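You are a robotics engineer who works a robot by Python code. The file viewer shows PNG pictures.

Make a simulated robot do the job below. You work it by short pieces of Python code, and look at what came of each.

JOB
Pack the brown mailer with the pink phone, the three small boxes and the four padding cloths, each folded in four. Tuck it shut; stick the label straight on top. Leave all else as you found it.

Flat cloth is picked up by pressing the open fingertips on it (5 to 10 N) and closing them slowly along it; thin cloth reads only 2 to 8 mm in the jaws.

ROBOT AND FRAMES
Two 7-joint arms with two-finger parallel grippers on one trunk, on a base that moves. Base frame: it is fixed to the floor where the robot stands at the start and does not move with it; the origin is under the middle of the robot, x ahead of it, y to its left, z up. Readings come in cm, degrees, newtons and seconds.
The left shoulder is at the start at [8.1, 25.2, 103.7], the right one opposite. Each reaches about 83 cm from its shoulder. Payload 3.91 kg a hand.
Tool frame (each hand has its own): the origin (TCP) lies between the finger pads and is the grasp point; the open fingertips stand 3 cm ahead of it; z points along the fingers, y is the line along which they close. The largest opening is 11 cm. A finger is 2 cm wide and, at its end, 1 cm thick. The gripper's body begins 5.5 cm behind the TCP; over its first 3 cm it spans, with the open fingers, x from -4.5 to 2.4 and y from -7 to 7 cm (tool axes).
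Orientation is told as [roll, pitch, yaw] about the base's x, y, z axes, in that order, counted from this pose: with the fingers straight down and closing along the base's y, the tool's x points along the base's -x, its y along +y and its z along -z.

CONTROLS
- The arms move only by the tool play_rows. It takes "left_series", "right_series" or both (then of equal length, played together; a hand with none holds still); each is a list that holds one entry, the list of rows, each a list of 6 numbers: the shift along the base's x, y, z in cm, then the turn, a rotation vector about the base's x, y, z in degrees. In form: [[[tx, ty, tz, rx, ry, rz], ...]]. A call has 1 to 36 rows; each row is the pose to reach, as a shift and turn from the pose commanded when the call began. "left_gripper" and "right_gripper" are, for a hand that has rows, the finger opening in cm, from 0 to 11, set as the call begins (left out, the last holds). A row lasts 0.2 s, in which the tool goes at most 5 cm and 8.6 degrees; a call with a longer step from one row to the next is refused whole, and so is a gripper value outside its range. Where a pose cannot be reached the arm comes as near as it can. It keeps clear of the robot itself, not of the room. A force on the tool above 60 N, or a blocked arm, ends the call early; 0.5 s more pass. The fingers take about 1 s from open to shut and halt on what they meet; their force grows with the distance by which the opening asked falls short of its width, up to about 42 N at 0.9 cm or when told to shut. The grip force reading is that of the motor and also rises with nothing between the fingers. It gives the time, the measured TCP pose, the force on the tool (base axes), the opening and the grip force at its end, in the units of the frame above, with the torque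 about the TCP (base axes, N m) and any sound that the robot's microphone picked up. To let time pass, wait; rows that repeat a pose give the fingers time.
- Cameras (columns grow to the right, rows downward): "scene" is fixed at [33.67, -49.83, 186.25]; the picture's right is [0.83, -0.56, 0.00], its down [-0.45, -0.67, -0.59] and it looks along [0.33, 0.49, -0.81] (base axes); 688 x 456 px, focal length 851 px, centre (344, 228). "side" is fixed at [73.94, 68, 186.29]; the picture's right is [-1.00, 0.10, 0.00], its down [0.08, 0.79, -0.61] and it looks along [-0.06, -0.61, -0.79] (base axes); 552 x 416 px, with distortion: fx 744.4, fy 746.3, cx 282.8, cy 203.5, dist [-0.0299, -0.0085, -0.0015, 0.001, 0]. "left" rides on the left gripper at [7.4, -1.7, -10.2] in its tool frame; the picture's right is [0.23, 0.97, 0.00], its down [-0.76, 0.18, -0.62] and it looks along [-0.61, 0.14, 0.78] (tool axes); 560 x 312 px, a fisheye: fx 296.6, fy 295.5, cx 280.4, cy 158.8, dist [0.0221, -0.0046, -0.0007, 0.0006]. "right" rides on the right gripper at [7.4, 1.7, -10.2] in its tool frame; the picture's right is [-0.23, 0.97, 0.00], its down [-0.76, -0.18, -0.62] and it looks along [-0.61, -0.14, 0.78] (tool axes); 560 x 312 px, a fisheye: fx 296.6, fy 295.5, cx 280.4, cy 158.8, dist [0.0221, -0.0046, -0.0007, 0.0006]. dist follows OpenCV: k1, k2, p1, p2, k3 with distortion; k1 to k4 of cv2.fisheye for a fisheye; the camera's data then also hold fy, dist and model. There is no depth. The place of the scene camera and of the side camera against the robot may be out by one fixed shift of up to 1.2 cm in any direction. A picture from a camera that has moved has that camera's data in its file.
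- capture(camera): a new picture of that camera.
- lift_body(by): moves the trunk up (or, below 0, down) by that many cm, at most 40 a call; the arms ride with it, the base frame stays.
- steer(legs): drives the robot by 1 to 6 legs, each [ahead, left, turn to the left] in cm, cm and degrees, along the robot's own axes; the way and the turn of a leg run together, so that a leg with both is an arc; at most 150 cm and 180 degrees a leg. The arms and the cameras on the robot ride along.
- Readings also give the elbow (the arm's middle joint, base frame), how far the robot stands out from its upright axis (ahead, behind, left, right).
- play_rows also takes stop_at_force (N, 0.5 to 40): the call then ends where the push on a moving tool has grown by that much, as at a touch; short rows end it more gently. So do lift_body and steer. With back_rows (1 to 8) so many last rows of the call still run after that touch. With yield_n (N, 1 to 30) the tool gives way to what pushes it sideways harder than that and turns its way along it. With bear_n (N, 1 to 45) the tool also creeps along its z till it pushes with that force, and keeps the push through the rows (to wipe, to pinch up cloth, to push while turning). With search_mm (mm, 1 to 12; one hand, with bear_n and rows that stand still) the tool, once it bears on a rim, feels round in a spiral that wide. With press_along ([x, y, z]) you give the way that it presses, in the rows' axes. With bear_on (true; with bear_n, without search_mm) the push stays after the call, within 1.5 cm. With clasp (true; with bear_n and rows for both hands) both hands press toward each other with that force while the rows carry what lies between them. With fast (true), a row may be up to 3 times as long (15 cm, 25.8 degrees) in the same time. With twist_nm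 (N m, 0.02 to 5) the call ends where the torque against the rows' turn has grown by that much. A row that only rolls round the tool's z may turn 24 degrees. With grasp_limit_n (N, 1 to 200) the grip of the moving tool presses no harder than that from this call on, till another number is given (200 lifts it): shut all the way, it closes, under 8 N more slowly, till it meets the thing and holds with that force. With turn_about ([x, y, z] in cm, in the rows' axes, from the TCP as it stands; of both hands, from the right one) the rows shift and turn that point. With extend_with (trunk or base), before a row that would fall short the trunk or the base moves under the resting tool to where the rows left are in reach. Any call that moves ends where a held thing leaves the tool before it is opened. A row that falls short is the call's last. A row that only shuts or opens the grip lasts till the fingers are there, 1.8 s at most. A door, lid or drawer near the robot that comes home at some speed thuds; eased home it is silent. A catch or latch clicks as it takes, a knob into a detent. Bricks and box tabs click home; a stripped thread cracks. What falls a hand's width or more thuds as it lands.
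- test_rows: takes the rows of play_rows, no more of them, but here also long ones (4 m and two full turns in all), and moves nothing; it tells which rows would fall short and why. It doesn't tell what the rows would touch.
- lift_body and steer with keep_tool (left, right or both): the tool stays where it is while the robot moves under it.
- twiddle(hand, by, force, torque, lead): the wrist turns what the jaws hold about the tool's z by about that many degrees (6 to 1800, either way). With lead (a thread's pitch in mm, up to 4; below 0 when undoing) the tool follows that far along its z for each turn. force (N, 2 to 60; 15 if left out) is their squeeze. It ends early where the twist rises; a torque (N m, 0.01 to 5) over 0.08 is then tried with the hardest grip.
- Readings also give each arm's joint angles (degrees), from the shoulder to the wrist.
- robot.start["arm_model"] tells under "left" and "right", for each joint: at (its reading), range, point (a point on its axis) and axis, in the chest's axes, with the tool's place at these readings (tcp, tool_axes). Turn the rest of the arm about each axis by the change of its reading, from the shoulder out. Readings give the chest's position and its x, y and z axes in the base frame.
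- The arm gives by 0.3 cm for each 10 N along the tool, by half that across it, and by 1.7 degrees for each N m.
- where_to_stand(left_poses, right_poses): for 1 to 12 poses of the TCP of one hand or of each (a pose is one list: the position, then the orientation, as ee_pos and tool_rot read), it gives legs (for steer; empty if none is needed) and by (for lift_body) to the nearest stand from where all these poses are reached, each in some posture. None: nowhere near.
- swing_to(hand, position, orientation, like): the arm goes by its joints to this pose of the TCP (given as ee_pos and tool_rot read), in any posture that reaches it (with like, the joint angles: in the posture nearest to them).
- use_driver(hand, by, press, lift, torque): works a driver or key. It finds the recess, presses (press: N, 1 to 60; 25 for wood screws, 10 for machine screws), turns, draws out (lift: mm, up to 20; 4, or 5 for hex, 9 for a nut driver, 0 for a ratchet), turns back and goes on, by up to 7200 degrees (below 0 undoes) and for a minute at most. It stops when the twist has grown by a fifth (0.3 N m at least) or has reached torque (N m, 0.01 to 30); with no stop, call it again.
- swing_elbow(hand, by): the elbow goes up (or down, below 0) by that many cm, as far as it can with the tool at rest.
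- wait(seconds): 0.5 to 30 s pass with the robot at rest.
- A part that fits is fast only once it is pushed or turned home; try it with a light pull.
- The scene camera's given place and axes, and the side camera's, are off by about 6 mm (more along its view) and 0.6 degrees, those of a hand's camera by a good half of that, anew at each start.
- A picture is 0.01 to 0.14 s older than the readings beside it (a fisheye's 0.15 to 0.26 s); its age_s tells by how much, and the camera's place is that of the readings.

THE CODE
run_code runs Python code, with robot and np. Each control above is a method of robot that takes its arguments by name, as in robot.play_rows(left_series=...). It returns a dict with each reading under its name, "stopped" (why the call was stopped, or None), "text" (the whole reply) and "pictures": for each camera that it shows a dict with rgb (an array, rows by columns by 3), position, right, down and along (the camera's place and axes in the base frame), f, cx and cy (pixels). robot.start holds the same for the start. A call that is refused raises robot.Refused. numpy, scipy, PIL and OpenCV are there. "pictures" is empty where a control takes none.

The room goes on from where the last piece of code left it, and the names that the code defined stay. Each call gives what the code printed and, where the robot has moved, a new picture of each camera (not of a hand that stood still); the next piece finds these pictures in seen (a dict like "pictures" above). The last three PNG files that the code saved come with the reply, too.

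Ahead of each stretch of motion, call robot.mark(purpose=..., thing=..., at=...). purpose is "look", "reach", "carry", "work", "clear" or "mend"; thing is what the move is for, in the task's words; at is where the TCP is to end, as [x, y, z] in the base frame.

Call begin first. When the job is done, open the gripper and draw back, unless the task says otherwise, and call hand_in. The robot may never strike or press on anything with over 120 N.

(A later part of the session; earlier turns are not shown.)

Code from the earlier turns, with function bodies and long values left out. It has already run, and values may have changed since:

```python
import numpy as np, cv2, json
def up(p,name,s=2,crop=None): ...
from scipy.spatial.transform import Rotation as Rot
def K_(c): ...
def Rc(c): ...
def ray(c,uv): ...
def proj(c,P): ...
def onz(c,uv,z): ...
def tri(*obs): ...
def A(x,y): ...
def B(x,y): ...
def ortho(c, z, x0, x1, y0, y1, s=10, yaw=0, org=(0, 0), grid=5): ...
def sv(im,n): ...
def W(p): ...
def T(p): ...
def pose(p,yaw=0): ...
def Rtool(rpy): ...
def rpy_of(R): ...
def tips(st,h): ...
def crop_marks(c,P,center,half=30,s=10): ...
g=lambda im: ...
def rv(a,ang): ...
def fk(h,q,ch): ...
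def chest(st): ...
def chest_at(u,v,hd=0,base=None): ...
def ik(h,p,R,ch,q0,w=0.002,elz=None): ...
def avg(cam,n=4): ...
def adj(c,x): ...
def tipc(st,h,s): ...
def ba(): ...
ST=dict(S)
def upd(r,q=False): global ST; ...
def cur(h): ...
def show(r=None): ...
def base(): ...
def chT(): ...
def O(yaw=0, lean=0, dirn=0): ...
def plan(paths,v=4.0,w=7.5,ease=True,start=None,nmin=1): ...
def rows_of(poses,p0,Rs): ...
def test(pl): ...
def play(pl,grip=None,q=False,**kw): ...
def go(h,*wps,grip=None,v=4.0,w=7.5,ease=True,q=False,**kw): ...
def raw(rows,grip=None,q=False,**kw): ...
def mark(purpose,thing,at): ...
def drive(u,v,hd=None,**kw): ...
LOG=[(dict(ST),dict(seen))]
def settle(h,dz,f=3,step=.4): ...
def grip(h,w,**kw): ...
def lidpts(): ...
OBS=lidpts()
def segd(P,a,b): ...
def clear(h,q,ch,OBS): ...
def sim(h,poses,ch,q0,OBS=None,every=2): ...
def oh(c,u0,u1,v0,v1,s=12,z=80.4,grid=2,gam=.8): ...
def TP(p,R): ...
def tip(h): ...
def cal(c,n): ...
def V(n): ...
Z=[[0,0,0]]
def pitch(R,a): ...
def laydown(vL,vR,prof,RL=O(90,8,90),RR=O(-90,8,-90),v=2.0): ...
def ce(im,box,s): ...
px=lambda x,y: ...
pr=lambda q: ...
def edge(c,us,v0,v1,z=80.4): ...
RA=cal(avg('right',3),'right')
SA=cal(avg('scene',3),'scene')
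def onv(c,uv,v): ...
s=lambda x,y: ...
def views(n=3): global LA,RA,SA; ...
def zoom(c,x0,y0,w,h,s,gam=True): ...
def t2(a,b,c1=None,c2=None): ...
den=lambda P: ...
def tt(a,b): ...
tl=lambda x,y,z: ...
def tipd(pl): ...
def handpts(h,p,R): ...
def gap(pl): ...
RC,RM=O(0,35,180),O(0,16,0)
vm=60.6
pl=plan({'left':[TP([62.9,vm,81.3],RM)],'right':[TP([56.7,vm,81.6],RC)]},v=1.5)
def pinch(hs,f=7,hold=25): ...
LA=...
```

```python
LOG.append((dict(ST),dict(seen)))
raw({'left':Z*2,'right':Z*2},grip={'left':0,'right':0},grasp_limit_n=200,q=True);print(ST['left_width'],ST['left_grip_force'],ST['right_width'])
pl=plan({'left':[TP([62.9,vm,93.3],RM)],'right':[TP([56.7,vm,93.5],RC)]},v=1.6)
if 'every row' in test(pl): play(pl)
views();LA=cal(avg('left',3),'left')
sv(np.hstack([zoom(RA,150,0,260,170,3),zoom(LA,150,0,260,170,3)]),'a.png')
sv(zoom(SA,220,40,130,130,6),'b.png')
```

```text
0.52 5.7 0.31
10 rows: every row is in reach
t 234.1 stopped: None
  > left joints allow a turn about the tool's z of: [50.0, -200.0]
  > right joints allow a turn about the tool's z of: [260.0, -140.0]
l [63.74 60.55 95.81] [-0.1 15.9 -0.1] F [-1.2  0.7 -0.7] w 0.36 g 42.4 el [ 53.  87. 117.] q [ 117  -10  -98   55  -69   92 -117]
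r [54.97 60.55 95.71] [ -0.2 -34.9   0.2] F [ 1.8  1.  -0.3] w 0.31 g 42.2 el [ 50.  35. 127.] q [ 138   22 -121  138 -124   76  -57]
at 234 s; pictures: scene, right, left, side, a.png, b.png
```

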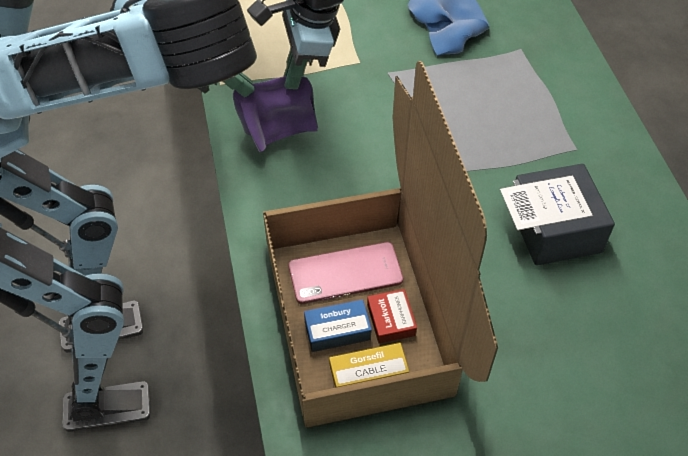

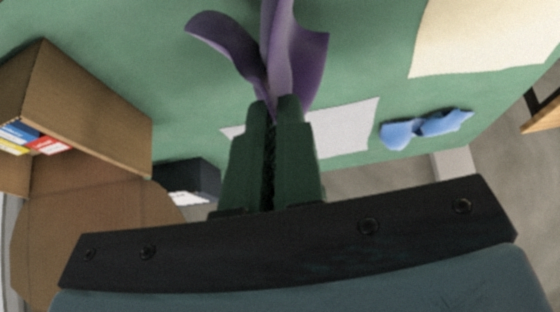

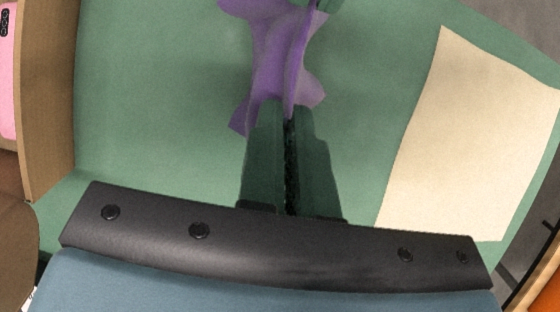

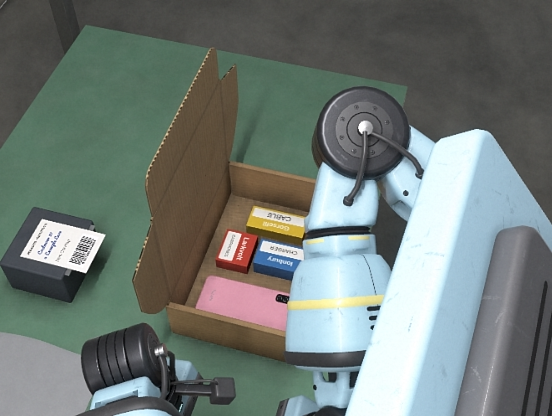

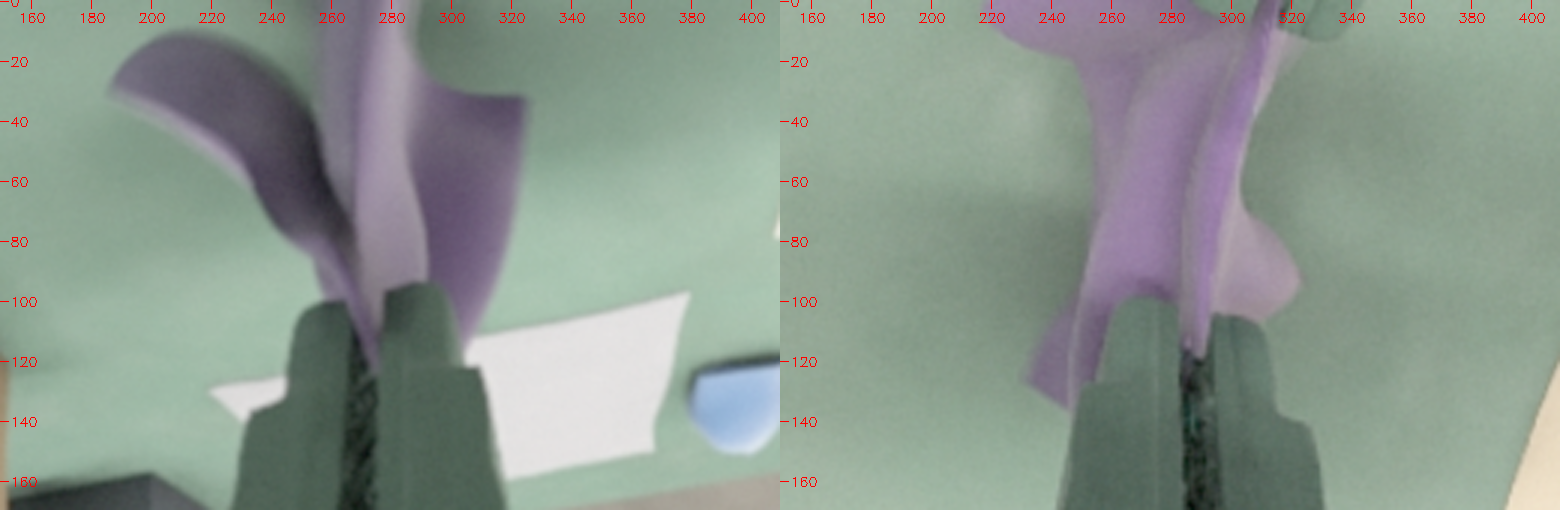

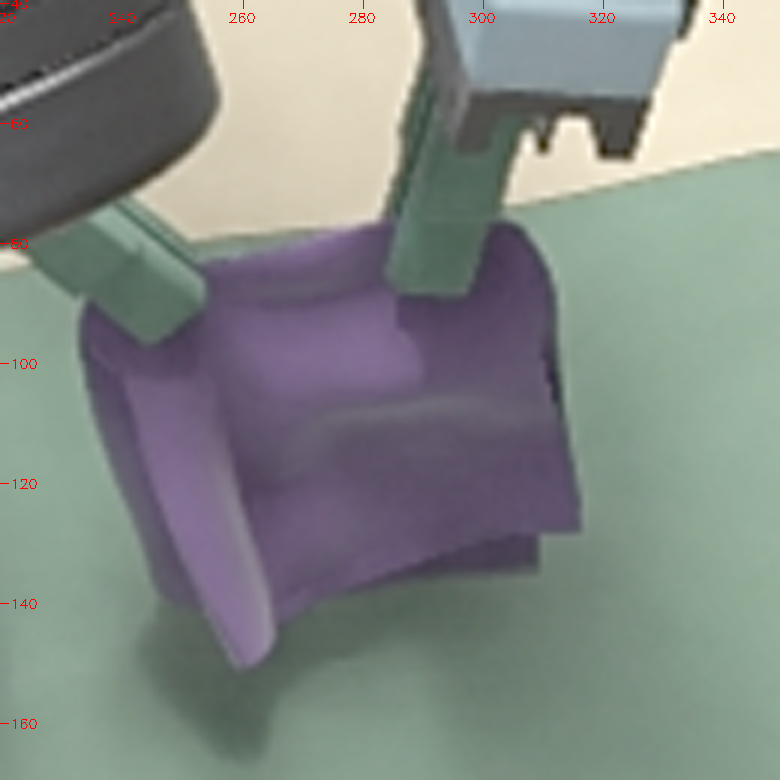

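```python
LOG.append((dict(ST),dict(seen)))
def boxsurf(lo,hi,d=.9):
    ax=[np.linspace(a,b,max(2,int((b-a)/d)+1)) for a,b in zip(lo,hi)]
    G=np.stack(np.meshgrid(*ax,indexing='ij'),-1).reshape(-1,3)
    return G[((G==lo)|(G==hi)).any(1)]
_hm={}
def handmodel(h,w):
    k=(h,round(w,1))
    if k not in _hm:
        P=[]
        for s in(-1,1):
            for lo,hi in(([-.9,w/2,1],[.9,w/2+1,3]),([-1.25,w/2,-3.3],[1.25,w/2+1.5,1]),([-1.7,w/2-.3,-5.5],[1.7,w/2+1.6,-3.3])):
                Q=boxsurf(np.array(lo),np.array(hi));Q[:,1]*=s;P.append(Q)
        P.append(boxsurf(np.array([-2.5,-6.3,-10.5]),np.array([2.5,6.3,-5.5])));P.append(boxsurf(np.array([-4.6,-2.6,-10.5]),np.array([-2.5,2.6,-6])))
        a=np.linspace(0,2*np.pi,20)
        for z,r in((-11,4),(-13,4),(-16,5),(-19,5.2),(-22,5)): P.append(np.c_[r*np.cos(a),r*np.sin(a),0*a+z])
        rs=np.random.RandomState(0).randn(80,3);P.append(np.array([8.2,1.9 if h=='right' else -1.9,-11.2])+2.3*rs/np.linalg.norm(rs,axis=1)[:,None])
        P.append(np.linspace([4,0,-13],[8,1.7 if h=='right' else -1.7,-12],5))
        _hm[k]=np.vstack(P)
    return _hm[k]
SOL={'front':([55.2,10.3,80],[55.6,40.1,88.9]),'leftw':([55.2,39.0,80],[75.7,40.1,88.9]),'rightw':([55.2,10.3,80],[75.7,11.4,88.9]),'back':([75.2,10.3,80],[75.7,40.1,88.9]),
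     'lid':([75.3,11.4,88],[75.8,38.9,116]),'wings':([75.3,4.1,89],[75.8,46.4,107.5]),'table':([49.4,-25,77],[121,104.5,80.25]),'printer':([92.3,27.8,80],[104.5,39.7,87.8])}
def hclear(h,p,R,w=.4,skip=(),sol=None):
    P=p+handmodel(h,w)@R.T;best=(99,'')
    for k,(lo,hi) in (sol or SOL).items():
        if k in skip: continue
        d=np.maximum(np.array(lo)-P,P-np.array(hi));dd=np.where((d<0).all(1),d.max(1),np.linalg.norm(np.maximum(d,0),axis=1)).min()
        if dd<best[0]: best=(round(float(dd),1),k)
    return best
def pairpose(vc,u,z,a,half=3.1,dz=.15):
    return {'left':TP([u,vc+half,z-dz],pitch(O(90,16,90),a)),'right':TP([u,vc-half,z],pitch(O(90,35,-90),a))}
for vc,zp in((31.8,81.8),(19.2,83.7)):
    for u,z,a in((70,zp+11.5,-22),(66,zp+7.5,-20),(62.5,86.5,-17),(60.8,85.4,-15)):
        pp=pairpose(vc,u,z,a);print(vc,u,z,[hclear(h,*pp[h]) for h in pp])
cp,cR=chT();b,h0=base();Rz=rv([0,0,1],-np.radians(h0));CH0=(Rz@(cp-[b[0],b[1],0]),Rz@cR);print(CH0)
qL=np.array(ST['left_joint angles']);qR=np.array(ST['right_joint angles'])
for st in[(16,22,20),(18,16,30),(20,10,35),(22,8,45),(20,2,35),(24,-2,45)]:
    ch=chest_at(*st,base=CH0);print('stand',st)
    for vc,zp in((31.8,81.8),(19.2,83.7)):
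        for u,z,a in((70,zp+11.5,-22),(60.8,85.4,-15)):
            pp=pairpose(vc,u,z,a);o=[]
            for h,q0 in(('left',[120,15,-100,80,-80,80,-50]),('right',[130,35,-115,115,-85,65,-150])):
                q,e=ik(h,*pp[h],ch,np.array(q0,float));c=clear(h,q,ch,OBS);o.append((round(float(e),1),q.round().astype(int).tolist(),c[0],float(c[1])))
            print('  ',vc,u,o)
```

```text
31.8 70 93.3 [(2.3, 'wings'), (1.5, 'lid')]
31.8 66 89.3 [(2.6, 'leftw'), (4.3, 'front')]
31.8 62.5 86.5 [(1.8, 'leftw'), (1.1, 'front')]
31.8 60.8 85.4 [(1.5, 'leftw'), (0.7, 'front')]
19.2 70 95.2 [(2.3, 'wings'), (1.5, 'wings')]
19.2 66 91.2 [(5.9, 'lid'), (3.6, 'rightw')]
19.2 62.5 86.5 [(2.9, 'front'), (0.8, 'rightw')]
19.2 60.8 85.4 [(2.4, 'front'), (0.1, 'rightw')]
(array([  4.14,   0.12, 116.54]), array([[ 0.91,  0.  ,  0.42],
       [-0.  ,  1.  , -0.  ],
       [-0.42,  0.  ,  0.91]]))
stand (16, 22, 20)
   31.8 70 [(0.0, [116, 15, -96, 90, -98, 58, -35], 'hand', 1.8), (0.0, [126, 48, -114, 120, -121, 39, -169], 'hand', 1.2)]
   31.8 60.8 [(0.0, [108, 21, -99, 104, -107, 60, -24], 'hand', 9.8), (0.0, [112, 47, -113, 129, -139, 44, -153], 'hand', 9.5)]
   19.2 70 [(0.0, [118, -3, -96, 80, -99, 61, -26], 'hand', 1.7), (2.2, [155, 62, -147, 131, -121, 27, -172], 'hand', 2.2)]
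   19.2 60.8 [(0.0, [107, 1, -99, 95, -110, 62, -13], 'hand', 9.8), (0.0, [124, 72, -130, 137, -133, 33, -172], 'hand', 9.5)]
stand (18, 16, 30)
   31.8 70 [(0.0, [115, 10, -96, 84, -93, 58, -48], 'hand', 1.8), (0.0, [125, 53, -113, 127, -130, 48, -155], 'hand', 1.2)]
   31.8 60.8 [(0.0, [109, 18, -100, 100, -100, 58, -38], 'hand', 9.8), (0.0, [109, 48, -112, 134, -147, 53, -139], 'fore', 7.4)]
   19.2 70 [(0.0, [118, -6, -95, 80, -95, 60, -35], 'hand', 1.7), (0.1, [159, 75, -147, 138, -121, 39, -172], 'hand', 1.3)]
   19.2 60.8 [(0.0, [107, 0, -100, 95, -106, 61, -23], 'hand', 9.8), (0.5, [115, 75, -124, 144, -148, 42, -154], 'hand', 9.1)]
stand (20, 10, 35)
   31.8 70 [(0.0, [114, 12, -95, 82, -89, 58, -58], 'hand', 1.8), (0.0, [124, 48, -112, 127, -133, 53, -146], 'hand', 1.2)]
   31.8 60.8 [(0.0, [109, 20, -100, 98, -95, 57, -49], 'hand', 9.8), (0.0, [109, 42, -111, 132, -148, 59, -131], 'fore', 5.2)]
   19.2 70 [(0.0, [117, -2, -95, 83, -94, 59, -41], 'hand', 1.7), (0.0, [130, 75, -116, 142, -128, 51, -162], 'hand', 1.3)]
   19.2 60.8 [(0.0, [108, 5, -100, 99, -104, 59, -30], 'hand', 9.8), (1.7, [112, 66, -122, 144, -156, 50, -139], 'hand', 8.2)]
stand (22, 8, 45)
   31.8 70 [(0.0, [113, 2, -93, 74, -85, 60, -68], 'hand', 1.8), (0.0, [125, 58, -114, 136, -138, 60, -138], 'hand', 1.2)]
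   31.8 60.8 [(0.0, [108, 12, -99, 91, -91, 58, -58], 'hand', 9.8), (0.0, [108, 48, -113, 139, -154, 67, -121], 'fore2', 2.0)]
   19.2 70 [(0.0, [116, -10, -94, 77, -90, 60, -50], 'hand', 1.7), (3.5, [156, 85, -142, 144, -126, 52, -163], 'hand', 0.0)]
   19.2 60.8 [(0.0, [108, -2, -100, 94, -100, 59, -39], 'hand', 9.8), (5.4, [109, 72, -126, 144, -164, 49, -131], 'hand', 5.8)]
stand (20, 2, 35)
   31.8 70 [(0.0, [113, 18, -93, 77, -84, 60, -71], 'hand', 1.8), (0.0, [124, 34, -111, 114, -130, 52, -144], 'hand', 1.2)]
   31.8 60.8 [(0.0, [109, 28, -99, 93, -89, 58, -63], 'hand', 9.8), (0.0, [111, 28, -110, 119, -142, 57, -130], 'fore', 5.5)]
   19.2 70 [(0.0, [116, 8, -94, 84, -90, 59, -51], 'hand', 1.7), (0.0, [128, 57, -113, 134, -130, 53, -150], 'hand', 1.3)]
   19.2 60.8 [(0.0, [109, 15, -100, 99, -99, 58, -41], 'hand', 9.8), (0.0, [108, 50, -113, 139, -152, 59, -132], 'hand', 9.5)]
stand (24, -2, 45)
   31.8 70 [(0.0, [112, 11, -91, 70, -81, 63, -81], 'hand', 1.8), (0.0, [124, 38, -111, 122, -134, 61, -133], 'hand', 1.2)]
   31.8 60.8 [(0.0, [108, 22, -97, 87, -85, 60, -74], 'hand', 9.8), (0.0, [111, 30, -111, 123, -146, 66, -119], 'fore2', 2.1)]
   19.2 70 [(0.0, [116, 3, -93, 82, -87, 61, -60], 'hand', 1.7), (0.0, [128, 61, -113, 143, -136, 64, -137], 'hand', 1.3)]
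   19.2 60.8 [(0.0, [108, 12, -100, 97, -95, 58, -51], 'hand', 9.8), (0.4, [108, 48, -116, 144, -158, 70, -118], 'fore', 6.2)]
at 234 s; pictures: none, as the robot has not moved
```

```python
def rigid(pp,c0,c1,ang):
    Rz=rv([0,0,1],np.radians(ang));return {h:(np.array(c1)+Rz@(p-np.array(c0)),Rz@R) for h,(p,R) in pp.items()}
def drive_check(u,v,hd,obs=None):
    b,h0=base();th=np.radians(hd-h0);d=rv([0,0,1],-np.radians(h0))@np.array([u-b[0],v-b[1],0])
    if abs(th)>1e-4: d=rv([0,0,1],-th/2)@d*(th/2)/np.sin(th/2)
    p=np.array([b[0],b[1],0.]);N=40;out=[]
    for i in range(N):
        p=p+rv([0,0,1],np.radians(h0)+th*(i+.5)/N)@d/N;a=np.degrees(th)*(i+1)/N
        if i%8==7:
            pp=rigid({h:cur(h) for h in('left','right')},[b[0],b[1],0],p,a);Rz=rv([0,0,1],np.radians(a));cp,cR=chT();ch=(p+Rz@(cp-[b[0],b[1],0]),Rz@cR)
            o=[(hclear(h,*pp[h],ST[h+'_width']),clear(h,np.array(ST[h+'_joint angles']),ch,OBS if obs is None else obs)[:2]) for h in pp]
            out.append(min(min(x[0][0],x[1][1]) for x in o))
    print('drive clearance',np.array(out));return min(out)
b,h0=base();STAND=(18,16,30)
goal=pairpose(31.3,66,102,-12)
pre=rigid(goal,[STAND[0],STAND[1],0],[b[0],b[1],0],h0-STAND[2])
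def pairpath(a,b_,n=4):
    # move both hands as one rigid body from poses a to poses b_
    D=b_['right'][1]@a['right'][1].T;r=Rot.from_matrix(D).as_rotvec();c0=(a['left'][0]+a['right'][0])/2;c1=(b_['left'][0]+b_['right'][0])/2
    out={h:[] for h in a}
    for s in np.linspace(0,1,n+1)[1:]:
        Ds=Rot.from_rotvec(r*s).as_matrix()
        for h in a:
            e=b_[h][0]-(c1+D@(a[h][0]-c0));E_=Rot.from_matrix(b_[h][1]@(D@a[h][1]).T).as_rotvec()
            out[h].append((c0+(c1-c0)*s+Ds@(a[h][0]-c0)+e*s,Rot.from_rotvec(E_*s).as_matrix()@Ds@a[h][1]))
    return out
now=lambda:{h:cur(h) for h in('left','right')}
pl=plan(pairpath(now(),pre),v=2.5,w=6);print(tipd(pl),gap(pl))
mark('carry','purple cloth',pairpose(31.3,60.8,85.4,-15)['right'][0])
if 'every row' in test(pl):
    play(pl)
    if drive_check(*STAND)>1.5: drive(*STAND)
```

```text
[6.2, 6.2, 6.2, 6.2, 6.2, 6.2, 6.2, 6.2, 6.2, 6.2, 6.2, 6.2] [3.1, 3.1, 3.1, 3.1, 3.1, 3.1, 3.1, 3.1, 3.1, 3.2, 3.2, 3.2]
12 rows: every row is in reach
t 237.2 stopped: None
  > left joints allow a turn about the tool's z of: [120.0, -260.0]
  > right joints allow a turn about the tool's z of: [330.0, -10.0]
l [ 65.17  62.99 104.66] [-12.5  15.6  56.9] F [ 0.5  0.5 -0.4] w 0.36 g 42.0 el [ 53.  98. 124.] q [129  10 -97  84 -72  67 -49]
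r [ 61.01  55.3  104.43] [-14.5 -33.8  68.6] F [ 0.7  1.6 -1. ] w 0.31 g 42.6 el [ 40.  20. 127.] q [ 148   52 -120  130  -99   45 -161]
drive clearance [11.3  9.1  7.1  6.1  3.9]
t 242.5 stopped: None
l [ 65.24  35.8  104.66] [-12.5  15.6  86.7] F [ 0.1  0.7 -0.3] w 0.36 g 41.8 el [ 37.  60. 124.] q [129  10 -97  84 -72  67 -49]
r [ 65.44  27.04 104.39] [-14.5 -33.8  98.3] F [-0.   1.7 -0.7] w 0.31 g 41.6 el [ 65. -14. 127.] q [ 148   52 -120  130 -100   45 -161]
base (array([17.51, 16.65]), 30.1) [56.0, 28.0, 35.0, 57.0]
at 242 s; pictures: scene, right, left, side
```

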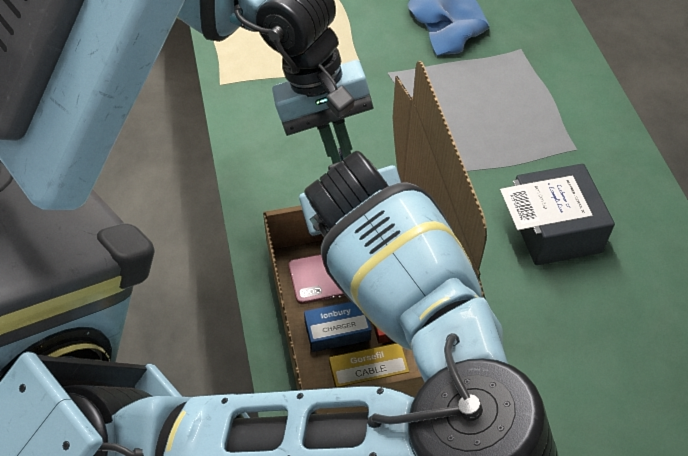

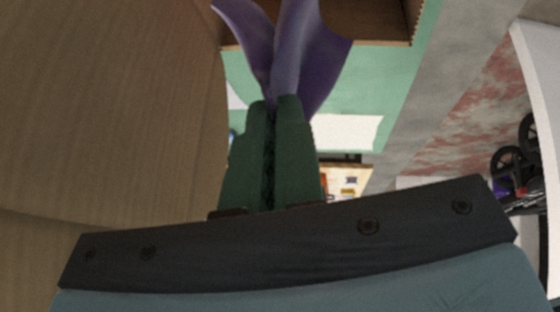

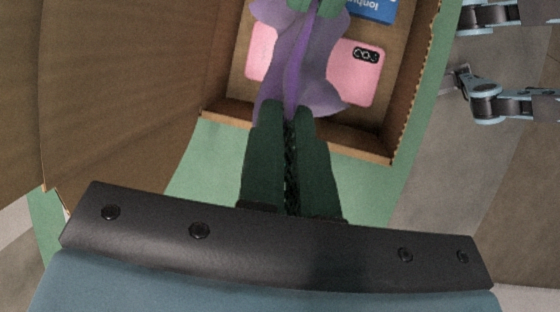

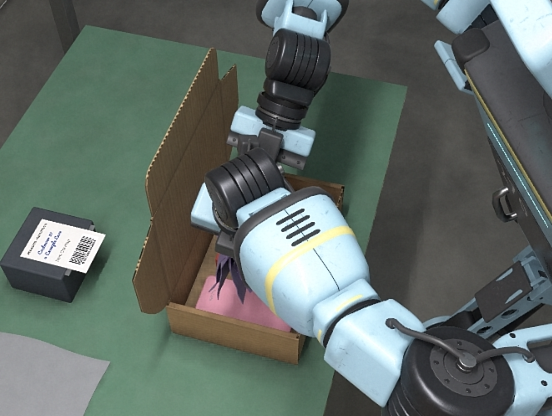

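```python
LOG.append((dict(ST),dict(seen)))
def pairplan(vc,prof,v=1.8,w=4,pp=None):
    L=[(pp or pairpose)(vc,*x) for x in prof];return plan({h:[l[h] for l in L] for h in('left','right')},v=v,w=w)
def chk(pl,w=.4,skip=(),sol=None):
    for h in pl:
        c=[hclear(h,p,R,w,skip,sol) for p,R in pl[h]];i=int(np.argmin([x[0] for x in c]));print(h,'min clearance',c[i],'row',i,'of',len(c),'last',c[-1])
pl=pairplan(31.3,[(68.6,98,-19),(69.6,94.2,-22),(68.3,92.2,-22),(64.5,88.6,-19),(61,85.5,-15)])
chk(pl)
if 'every row' in test(pl): play(pl,stop_at_force=None) if False else play(pl)
```

```text
left min clearance (1.8, 'leftw') row 13 of 14 last (1.8, 'leftw')
right min clearance (0.8, 'front') row 13 of 14 last (0.8, 'front')
14 rows: every row is in reach
t 246.8 stopped: None
  > left joints allow a turn about the tool's z of: [130.0, -210.0]
  > right joints allow a turn about the tool's z of: [360.0, -70.0]
l [60.28 35.15 88.16] [-15.7  15.2  85.5] F [ 0.5  0.7 -0.4] w 0.36 g 42.2 el [ 36.  62. 116.] q [ 118   14 -111   99  -94   48  -36]
r [60.41 26.46 87.92] [-17.9 -33.5 100.3] F [ 0.1  1.7 -0.5] w 0.31 g 41.3 el [ 68. -10. 115.] q [ 118   48 -121  135 -148   49 -134]
at 247 s; pictures: scene, right, left, side
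```

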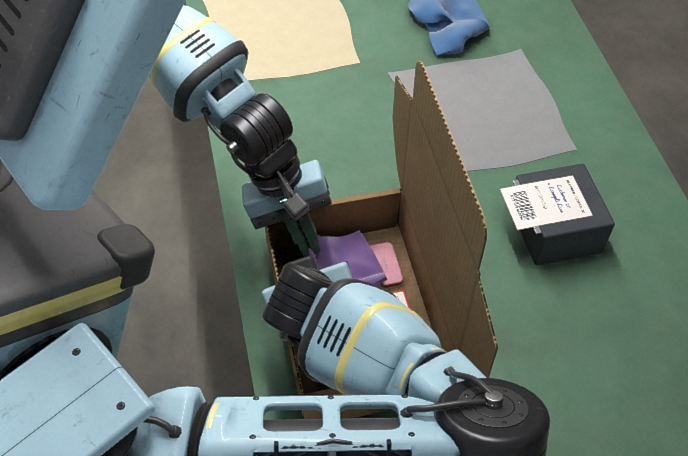

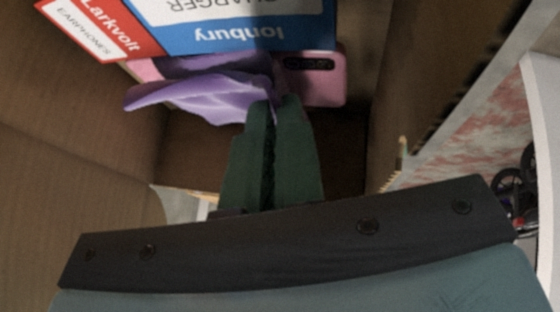

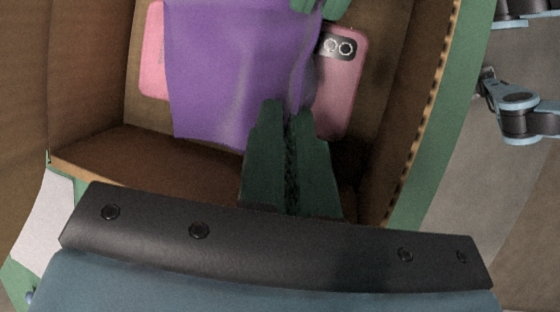

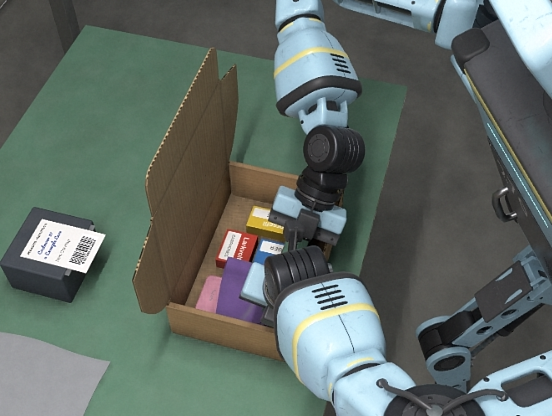

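```python
LOG.append((dict(ST),dict(seen)))
print([hclear(h,*cur(h),2.4) for h in('left','right')])
mark('clear','purple cloth',[59,22,98])
raw({'left':Z,'right':Z},grip={'left':2.4,'right':2.4},q=True)
a=pairpose(31.3,60.2,87.2,-14,half=3.6);b_=pairpose(31.3,59.8,91,-12,half=5);c=pairpose(33,60,97,-6,half=11)
pl=plan({h:[a[h],b_[h],c[h]] for h in a},v=2.2)
chk(pl,2.4)
if 'every row' in test(pl): play(pl)
DA=cal(avg('side',4),'side');SA=cal(avg('scene',4),'scene');LA=cal(avg('left',3),'left')
sv(np.hstack([zoom(DA,170,210,150,130,6),zoom(SA,270,200,150,130,6)]),'a.png')
```

```text
[(1.6, 'front'), (0.9, 'front')]
left min clearance (1.4, 'front') row 0 of 9 last (8.5, 'leftw')
right min clearance (1.4, 'front') row 0 of 9 last (7.7, 'front')
9 rows: right hand would fall short: row 7, 8, 9 (row 7: joint 4 at its end (1 is at the shoulder); short by 1.6 cm and 1.0 degrees; the last pose is in reach with the trunk moved by 5.0 cm; with extend_with the robot looks for a place from which the rows are in reach)
at 247 s; pictures: scene, right, left, side, a.png
```

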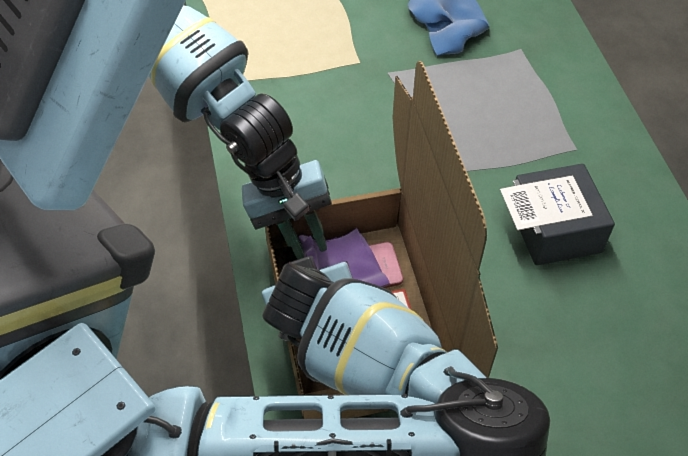

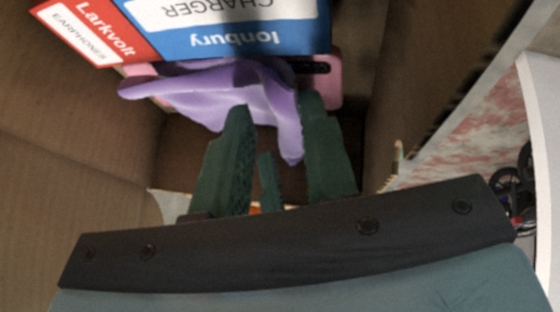

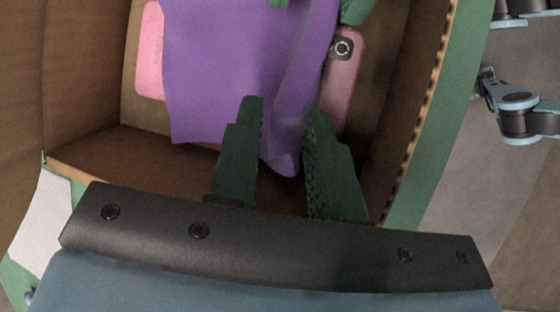

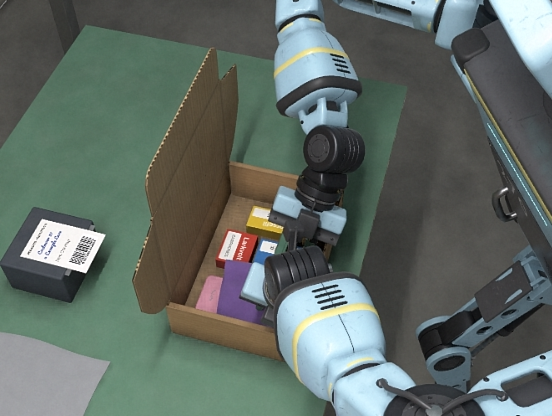

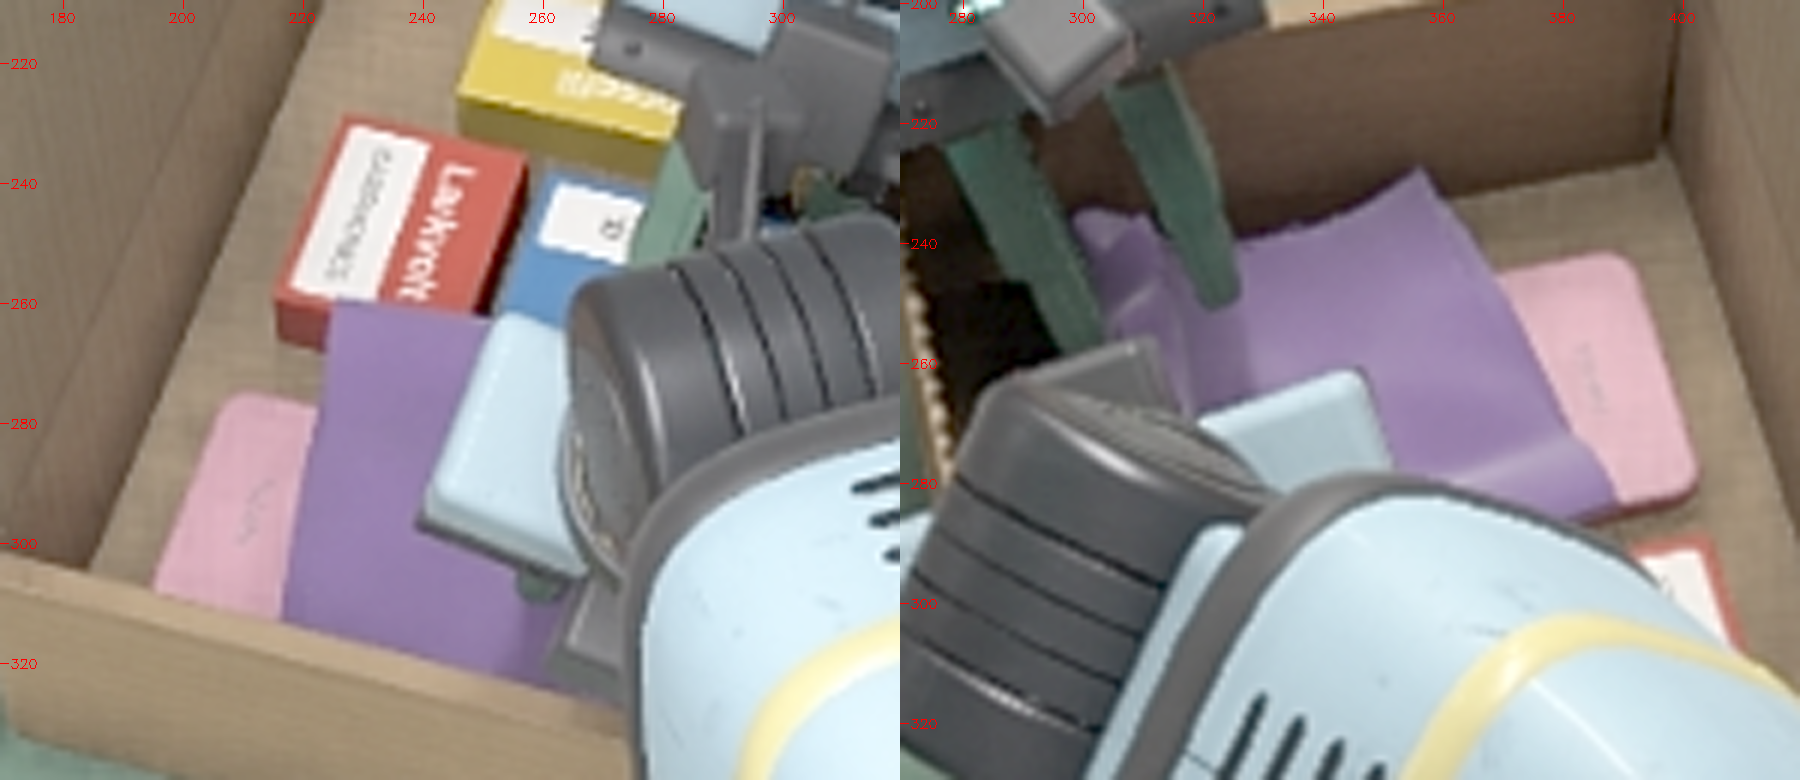

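```python
S1=(14.5,69.7,0)
def predrive(goal,st):
    b,h0=base();return rigid(goal,[st[0],st[1],0],[b[0],b[1],0],h0-st[2])
RLp,RRp=O(90,8,90),O(-90,8,-90)
goal={'left':TP([65.3,98,93],RLp),'right':TP([65.5,78,93],RRp)}
pre=predrive(goal,S1);print({h:pre[h][0] for h in pre})
a=pairpose(31.3,60.2,87.2,-14,half=3.4);b_=pairpose(32,60,91.5,-10,half=3.9)
pl=plan({'left':[a['left'],b_['left'],TP([58,47,95],O(100,12,110)),TP([53,58,95],O(110,10,115)),pre['left']],
         'right':[a['right'],b_['right'],TP([61,31,96],O(60,20,-100)),TP([60,40,95],O(0,10,-80)),pre['right']]},v=3.2)
chk(pl,2.4);print(gap(pl))
if 'every row' in test(pl) and min(gap(pl))>2:
    n=6
    play({h:pl[h][:n] for h in pl},q=True)
    mark('reach','cream cloth',[65.5,77.6,83.3])
    play({h:pl[h][n:] for h in pl},{'left':5.2,'right':5.2},q=True)
    DA=cal(avg('side',3),'side')
    if drive_check(*S1)>1.5: drive(*S1)
    SA=cal(avg('scene',4),'scene')
    sv(np.hstack([zoom(DA,170,210,150,130,6),zoom(SA,270,200,150,130,6)]),'a.png')
```

```text
{'left': array([47.08, 66.96, 95.97]), 'right': array([57.7 , 49.03, 95.97])}
left min clearance (1.3, 'front') row 0 of 26 last (12.6, 'table')
right min clearance (1.3, 'front') row 0 of 26 last (8.4, 'front')
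[3.6, 4.1, 4.8, 5.5, 6.1, 6.7, 7.4, 7.6, 7.5, 7.3, 7.0, 6.7, 6.5, 6.4, 6.3, 6.3, 6.5, 6.9, 7.0, 5.9, 4.9, 4.0, 3.4, 3.0, 2.9, 2.9]
26 rows: every row is in reach
drive clearance [10.5 12.3 12.6 12.6 12.6]
t 259.5 stopped: None
l [65.67 98.67 95.97] [ 0.   8.2 89.6] F [ 0.5  0.3 -0.2] w 5.15 g 0.0 el [ 42. 120. 120.] q [ 130   55 -113  102  -77   73  -47]
r [65.87 77.83 95.93] [  0.1   7.7 -89.7] F [ 0.4 -0.2  0.1] w 5.2 g 0.0 el [ 53.  49. 124.] q [ 131   -2 -114   75  -64   64  -21]
base (array([15.02, 69.83]), -0.1999999999999993) [56.0, 28.0, 58.0, 31.0]
at 260 s; pictures: scene, right, left, side, a.png
```

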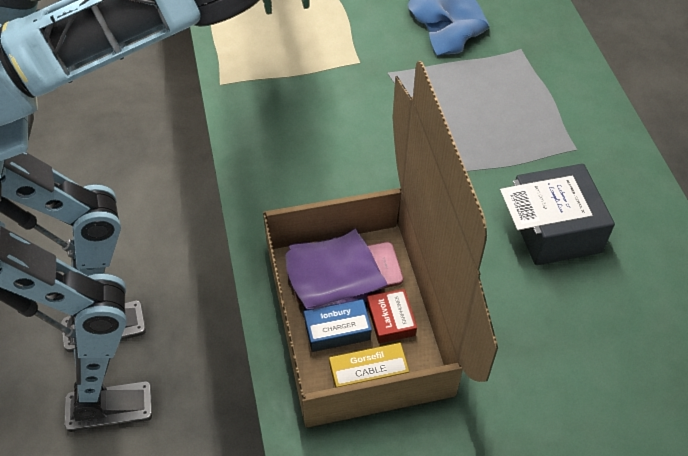

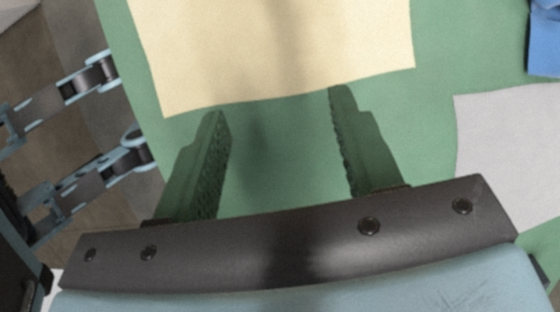

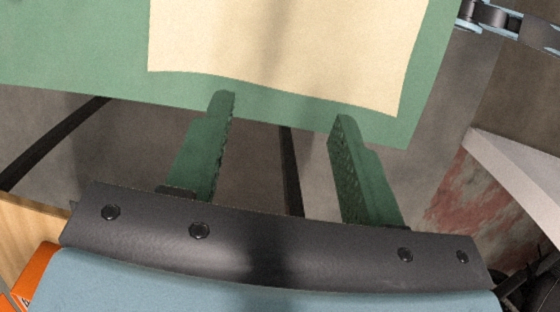

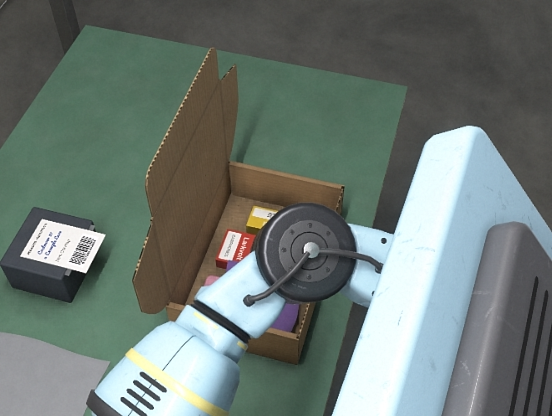

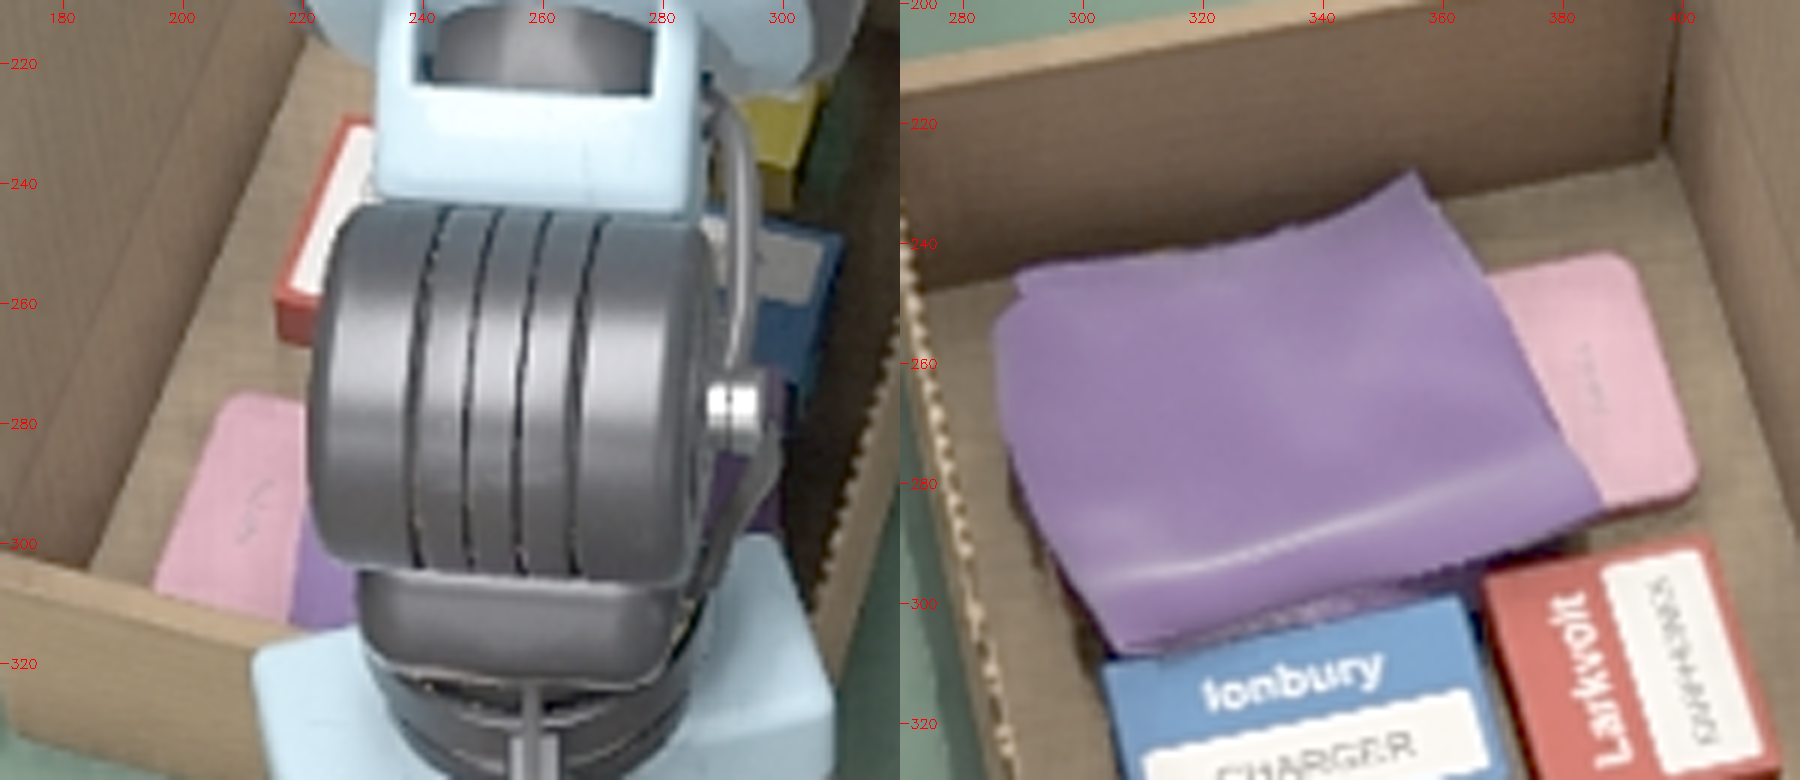

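```python
LOG.append((dict(ST),dict(seen)))
ER=T(onz(V('right'),[(164,118),(415,67),(290,95)],80.4));EL=T(onz(V('left'),[(396,117),(148,71),(275,90)],80.4));print(ER,EL)
uR=(ER[0,0]+ER[1,0])/2+.25;uL=(EL[0,0]+EL[1,0])/2+.25
vR=ER[2,1]+2.6;vL=EL[2,1]-2.6;print(uR,vR,uL,vL)
assert abs(uR-65.5)<1 and abs(uL-65.5)<1 and abs(vR-78)<1 and abs(vL-98)<1
def pinch(hs,f=7,hold=200):
    raw({h:Z*3 for h in hs},bear_n=f,press_along=[0,0,-1],q=True);print('pressed',[tip(h) for h in hs],[T(ST[h+'_ft_force'])[2].round(1) for h in hs])
    r=raw({h:Z for h in hs},grip={h:0 for h in hs},bear_n=f,press_along=[0,0,-1],grasp_limit_n=7.5,q=True)
    print('pinched',[(ST[h+'_width'],ST[h+'_grip_force']) for h in hs],r['stopped'],r['t'])
    r=raw({h:Z*2 for h in hs},grip={h:0 for h in hs},grasp_limit_n=hold,q=True)
    print('held',[(ST[h+'_width'],ST[h+'_grip_force']) for h in hs]);return r
pl=plan({'left':[TP([uL,vL,80.85],RLp)],'right':[TP([uR,vR,80.85],RRp)]},v=3)
if 'every row' in test(pl):
    play(pl,q=True)
    mark('work','cream cloth',[uR,vR,83.3])
    pinch(['left','right'],7,25)
```

```text
[[52.99 75.37 80.4 ]
 [78.24 75.47 80.4 ]
 [65.96 74.8  80.4 ]] [[ 53.07 100.44  80.4 ]
 [ 77.86 100.67  80.4 ]
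 [ 65.58 100.5   80.4 ]]
65.86088549180005 77.39891291160778 65.71463951677316 97.90191855855252
6 rows: every row is in reach
pressed [array([65.67, 97.89, 80.56]), array([65.86, 77.42, 80.48])] [np.float64(7.7), np.float64(8.8)]
pinched [(0.29, 6.6), (0.23, 41.8)] None 265.6
held [(0.26, 23.7), (0.26, 26.2)]
at 266 s; pictures: scene, right, left, side
```

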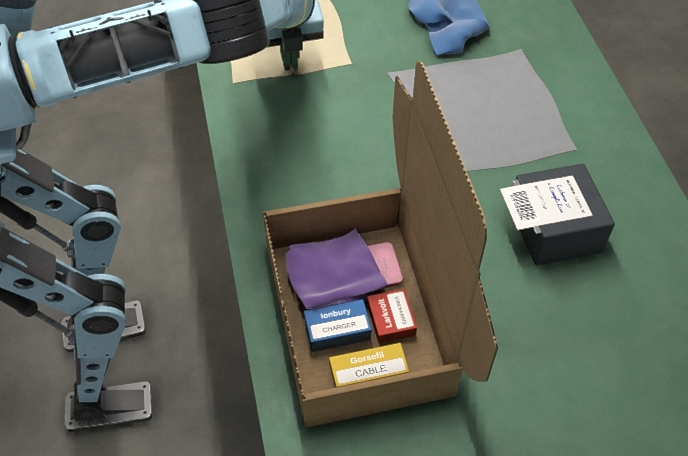

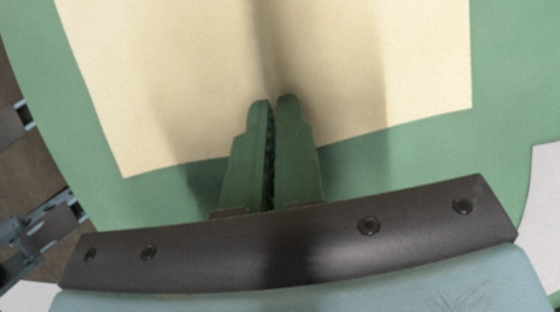

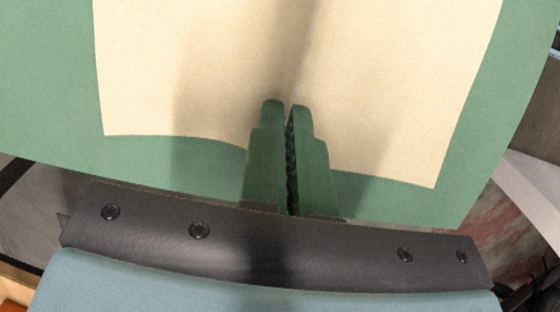

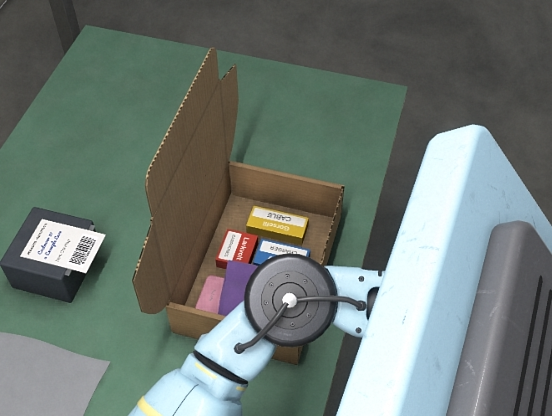

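```python
LOG.append((dict(ST),dict(seen)))
sp=tip('left')[1]-tip('right')[1]-.3;print(sp)
def pp1(vc,u,z,a,sp_=None):
    s=sp_ or sp
    return {'left':TP([u,vc+s/2,z],pitch(RLp,a)),'right':TP([u,vc-s/2,z],pitch(RRp,a))}
vc0=(tip('left')[1]+tip('right')[1])/2
mark('work','cream cloth',[54,56.5,84])
L=[pp1(vc0,65.8,87,0),pp1(vc0-2,66,92.3,0),pp1(76,67.5,93,-5),pp1(67,68.8,92.6,-10)]
pl=plan({h:[l[h] for l in L] for h in L[0]},v=2.4,w=5)
assert 'every row' in test(pl)
play(pl)
pl=pairplan(67,[(66.6,90.8,-14),(62.6,87.8,-20),(58.6,84,-26),(55.8,81.4,-30)],v=2,w=5,pp=pp1)
if 'every row' in test(pl) and ST['left_width']>.1 and ST['right_width']>.1: play(pl)
```

```text
20.092538508568705
15 rows: every row is in reach
t 270.0 stopped: None
  > left joints allow a turn about the tool's z of: [150.0, -190.0]
  > right joints allow a turn about the tool's z of: [210.0, -140.0]
l [68.25 77.53 95.22] [-10.3   7.8  88.5] F [ 0.7  0.3 -0.2] w 0.26 g 23.2 el [ 52. 107. 121.] q [ 127   26 -109   99  -88   64  -19]
r [68.34 56.49 95.21] [  9.6   7.5 -88.8] F [0.5 0.4 0.3] w 0.26 g 25.9 el [ 49.  30. 126.] q [ 137   30 -123  101  -80   55  -25]
11 rows: every row is in reach
t 272.7 stopped: None
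  > left joints allow a turn about the tool's z of: [230.0, -190.0]
  > right joints allow a turn about the tool's z of: [200.0, -220.0]
l [54.3  77.44 83.95] [-30.1   7.1  85.9] F [ 1.   0.4 -0.2] w 0.23 g 23.5 el [ 52. 107. 114.] q [ 114   26 -123  131 -146   72   31]
r [54.34 56.56 84.01] [ 30.3   7.4 -85.7] F [ 0.8  1.  -0.1] w 0.26 g 25.5 el [ 49.  26. 114.] q [ 115   37 -125  135 -150   68   25]
at 273 s; pictures: scene, right, left, side
```

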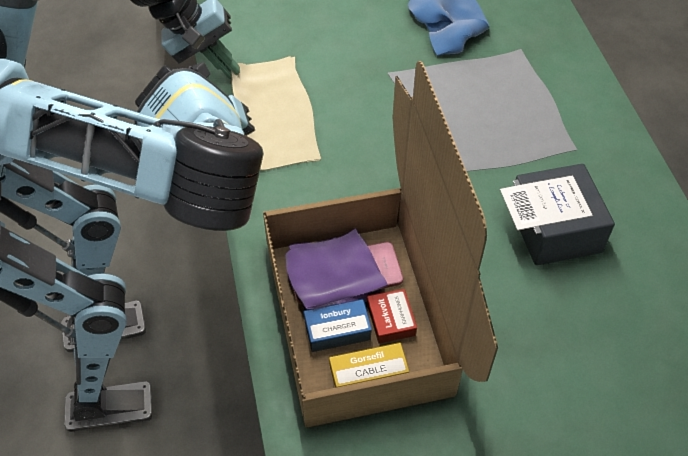

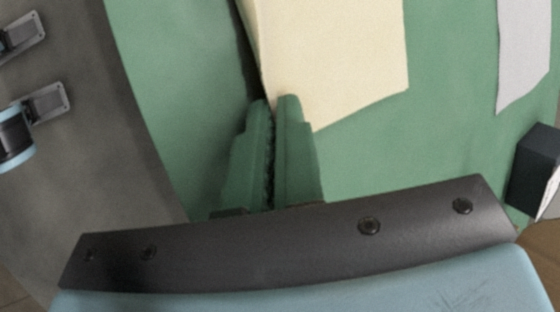

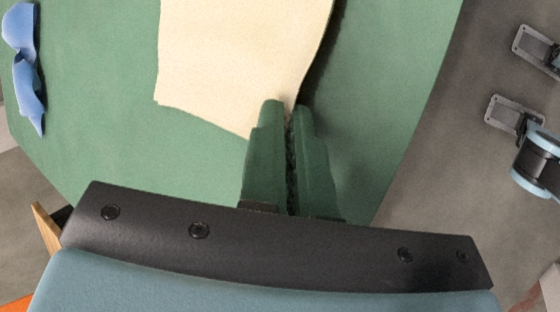

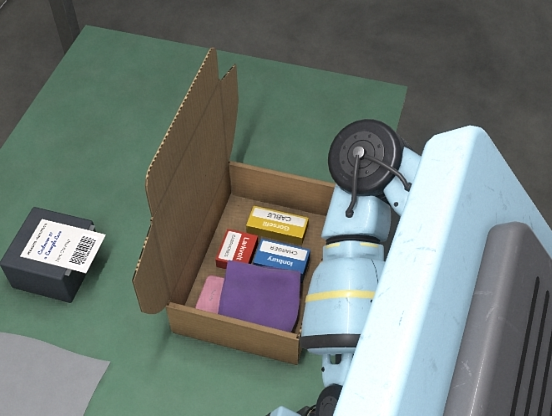

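```python
LOG.append((dict(ST),dict(seen)))
def release_to_fold2(vc,u0,vm,uc,um):
    raw({'left':Z,'right':Z},grip={'left':1.4,'right':1.4},q=True)
    pl=pairplan(vc,[(u0-2,82.6,-25),(u0-3.7,85,-19)],v=1.5,w=5,pp=pp1)
    assert 'every row' in test(pl)
    play(pl,{'left':3,'right':3},q=True)
    pl=plan({'left':[TP([58,vc+11,89.5],O(65,8,100)),TP([65,vc+6,89],O(25,12,30)),TP([um,vm,84.5],RM)],
             'right':[TP([53,vc-10,89],O(-65,20,-165)),TP([55,vc-6,88],O(-25,30,-172)),TP([uc,vm,84.7],RC)]},v=3)
    print(min(gap(pl)));chk(pl,5.5)
    if 'every row' in test(pl) and min(gap(pl))>1.5: play(pl,{'left':5.5,'right':5.5})
    global LA
    views();LA=cal(avg('left',3),'left')
    sv(np.hstack([oh(RA,50,70,vc-15,vc+15,26,z=81.0,gam=1),oh(LA,50,70,vc-15,vc+15,26,z=80.6,gam=1)]),'a.png')
mark('clear','cream cloth',[52,56.5,88])
release_to_fold2(67,55.8,66.4,56.7,63.8)
```

```text
5 rows: every row is in reach
3.2
left min clearance (4.0, 'table') row 14 of 15 last (4.0, 'table')
right min clearance (3.9, 'table') row 14 of 15 last (3.9, 'table')
15 rows: every row is in reach
t 278.2 stopped: None
  > left joints allow a turn about the tool's z of: [50.0, -290.0]
  > right joints allow a turn about the tool's z of: [270.0, -40.0]
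l [64.6  66.33 87.44] [ 0.1 16.   0. ] F [ 0.1  0.5 -0.3] w 5.54 g 0.0 el [ 54.  92. 113.] q [ 113    0 -105   65  -71   82 -118]
r [55.05 66.46 87.16] [ -0.2 -34.8  -0. ] F [0.8 0.9 0.3] w 5.54 g 0.1 el [ 53.  46. 124.] q [ 134    0 -131  126 -129   69  -41]
at 278 s; pictures: scene, right, left, side, a.png
```

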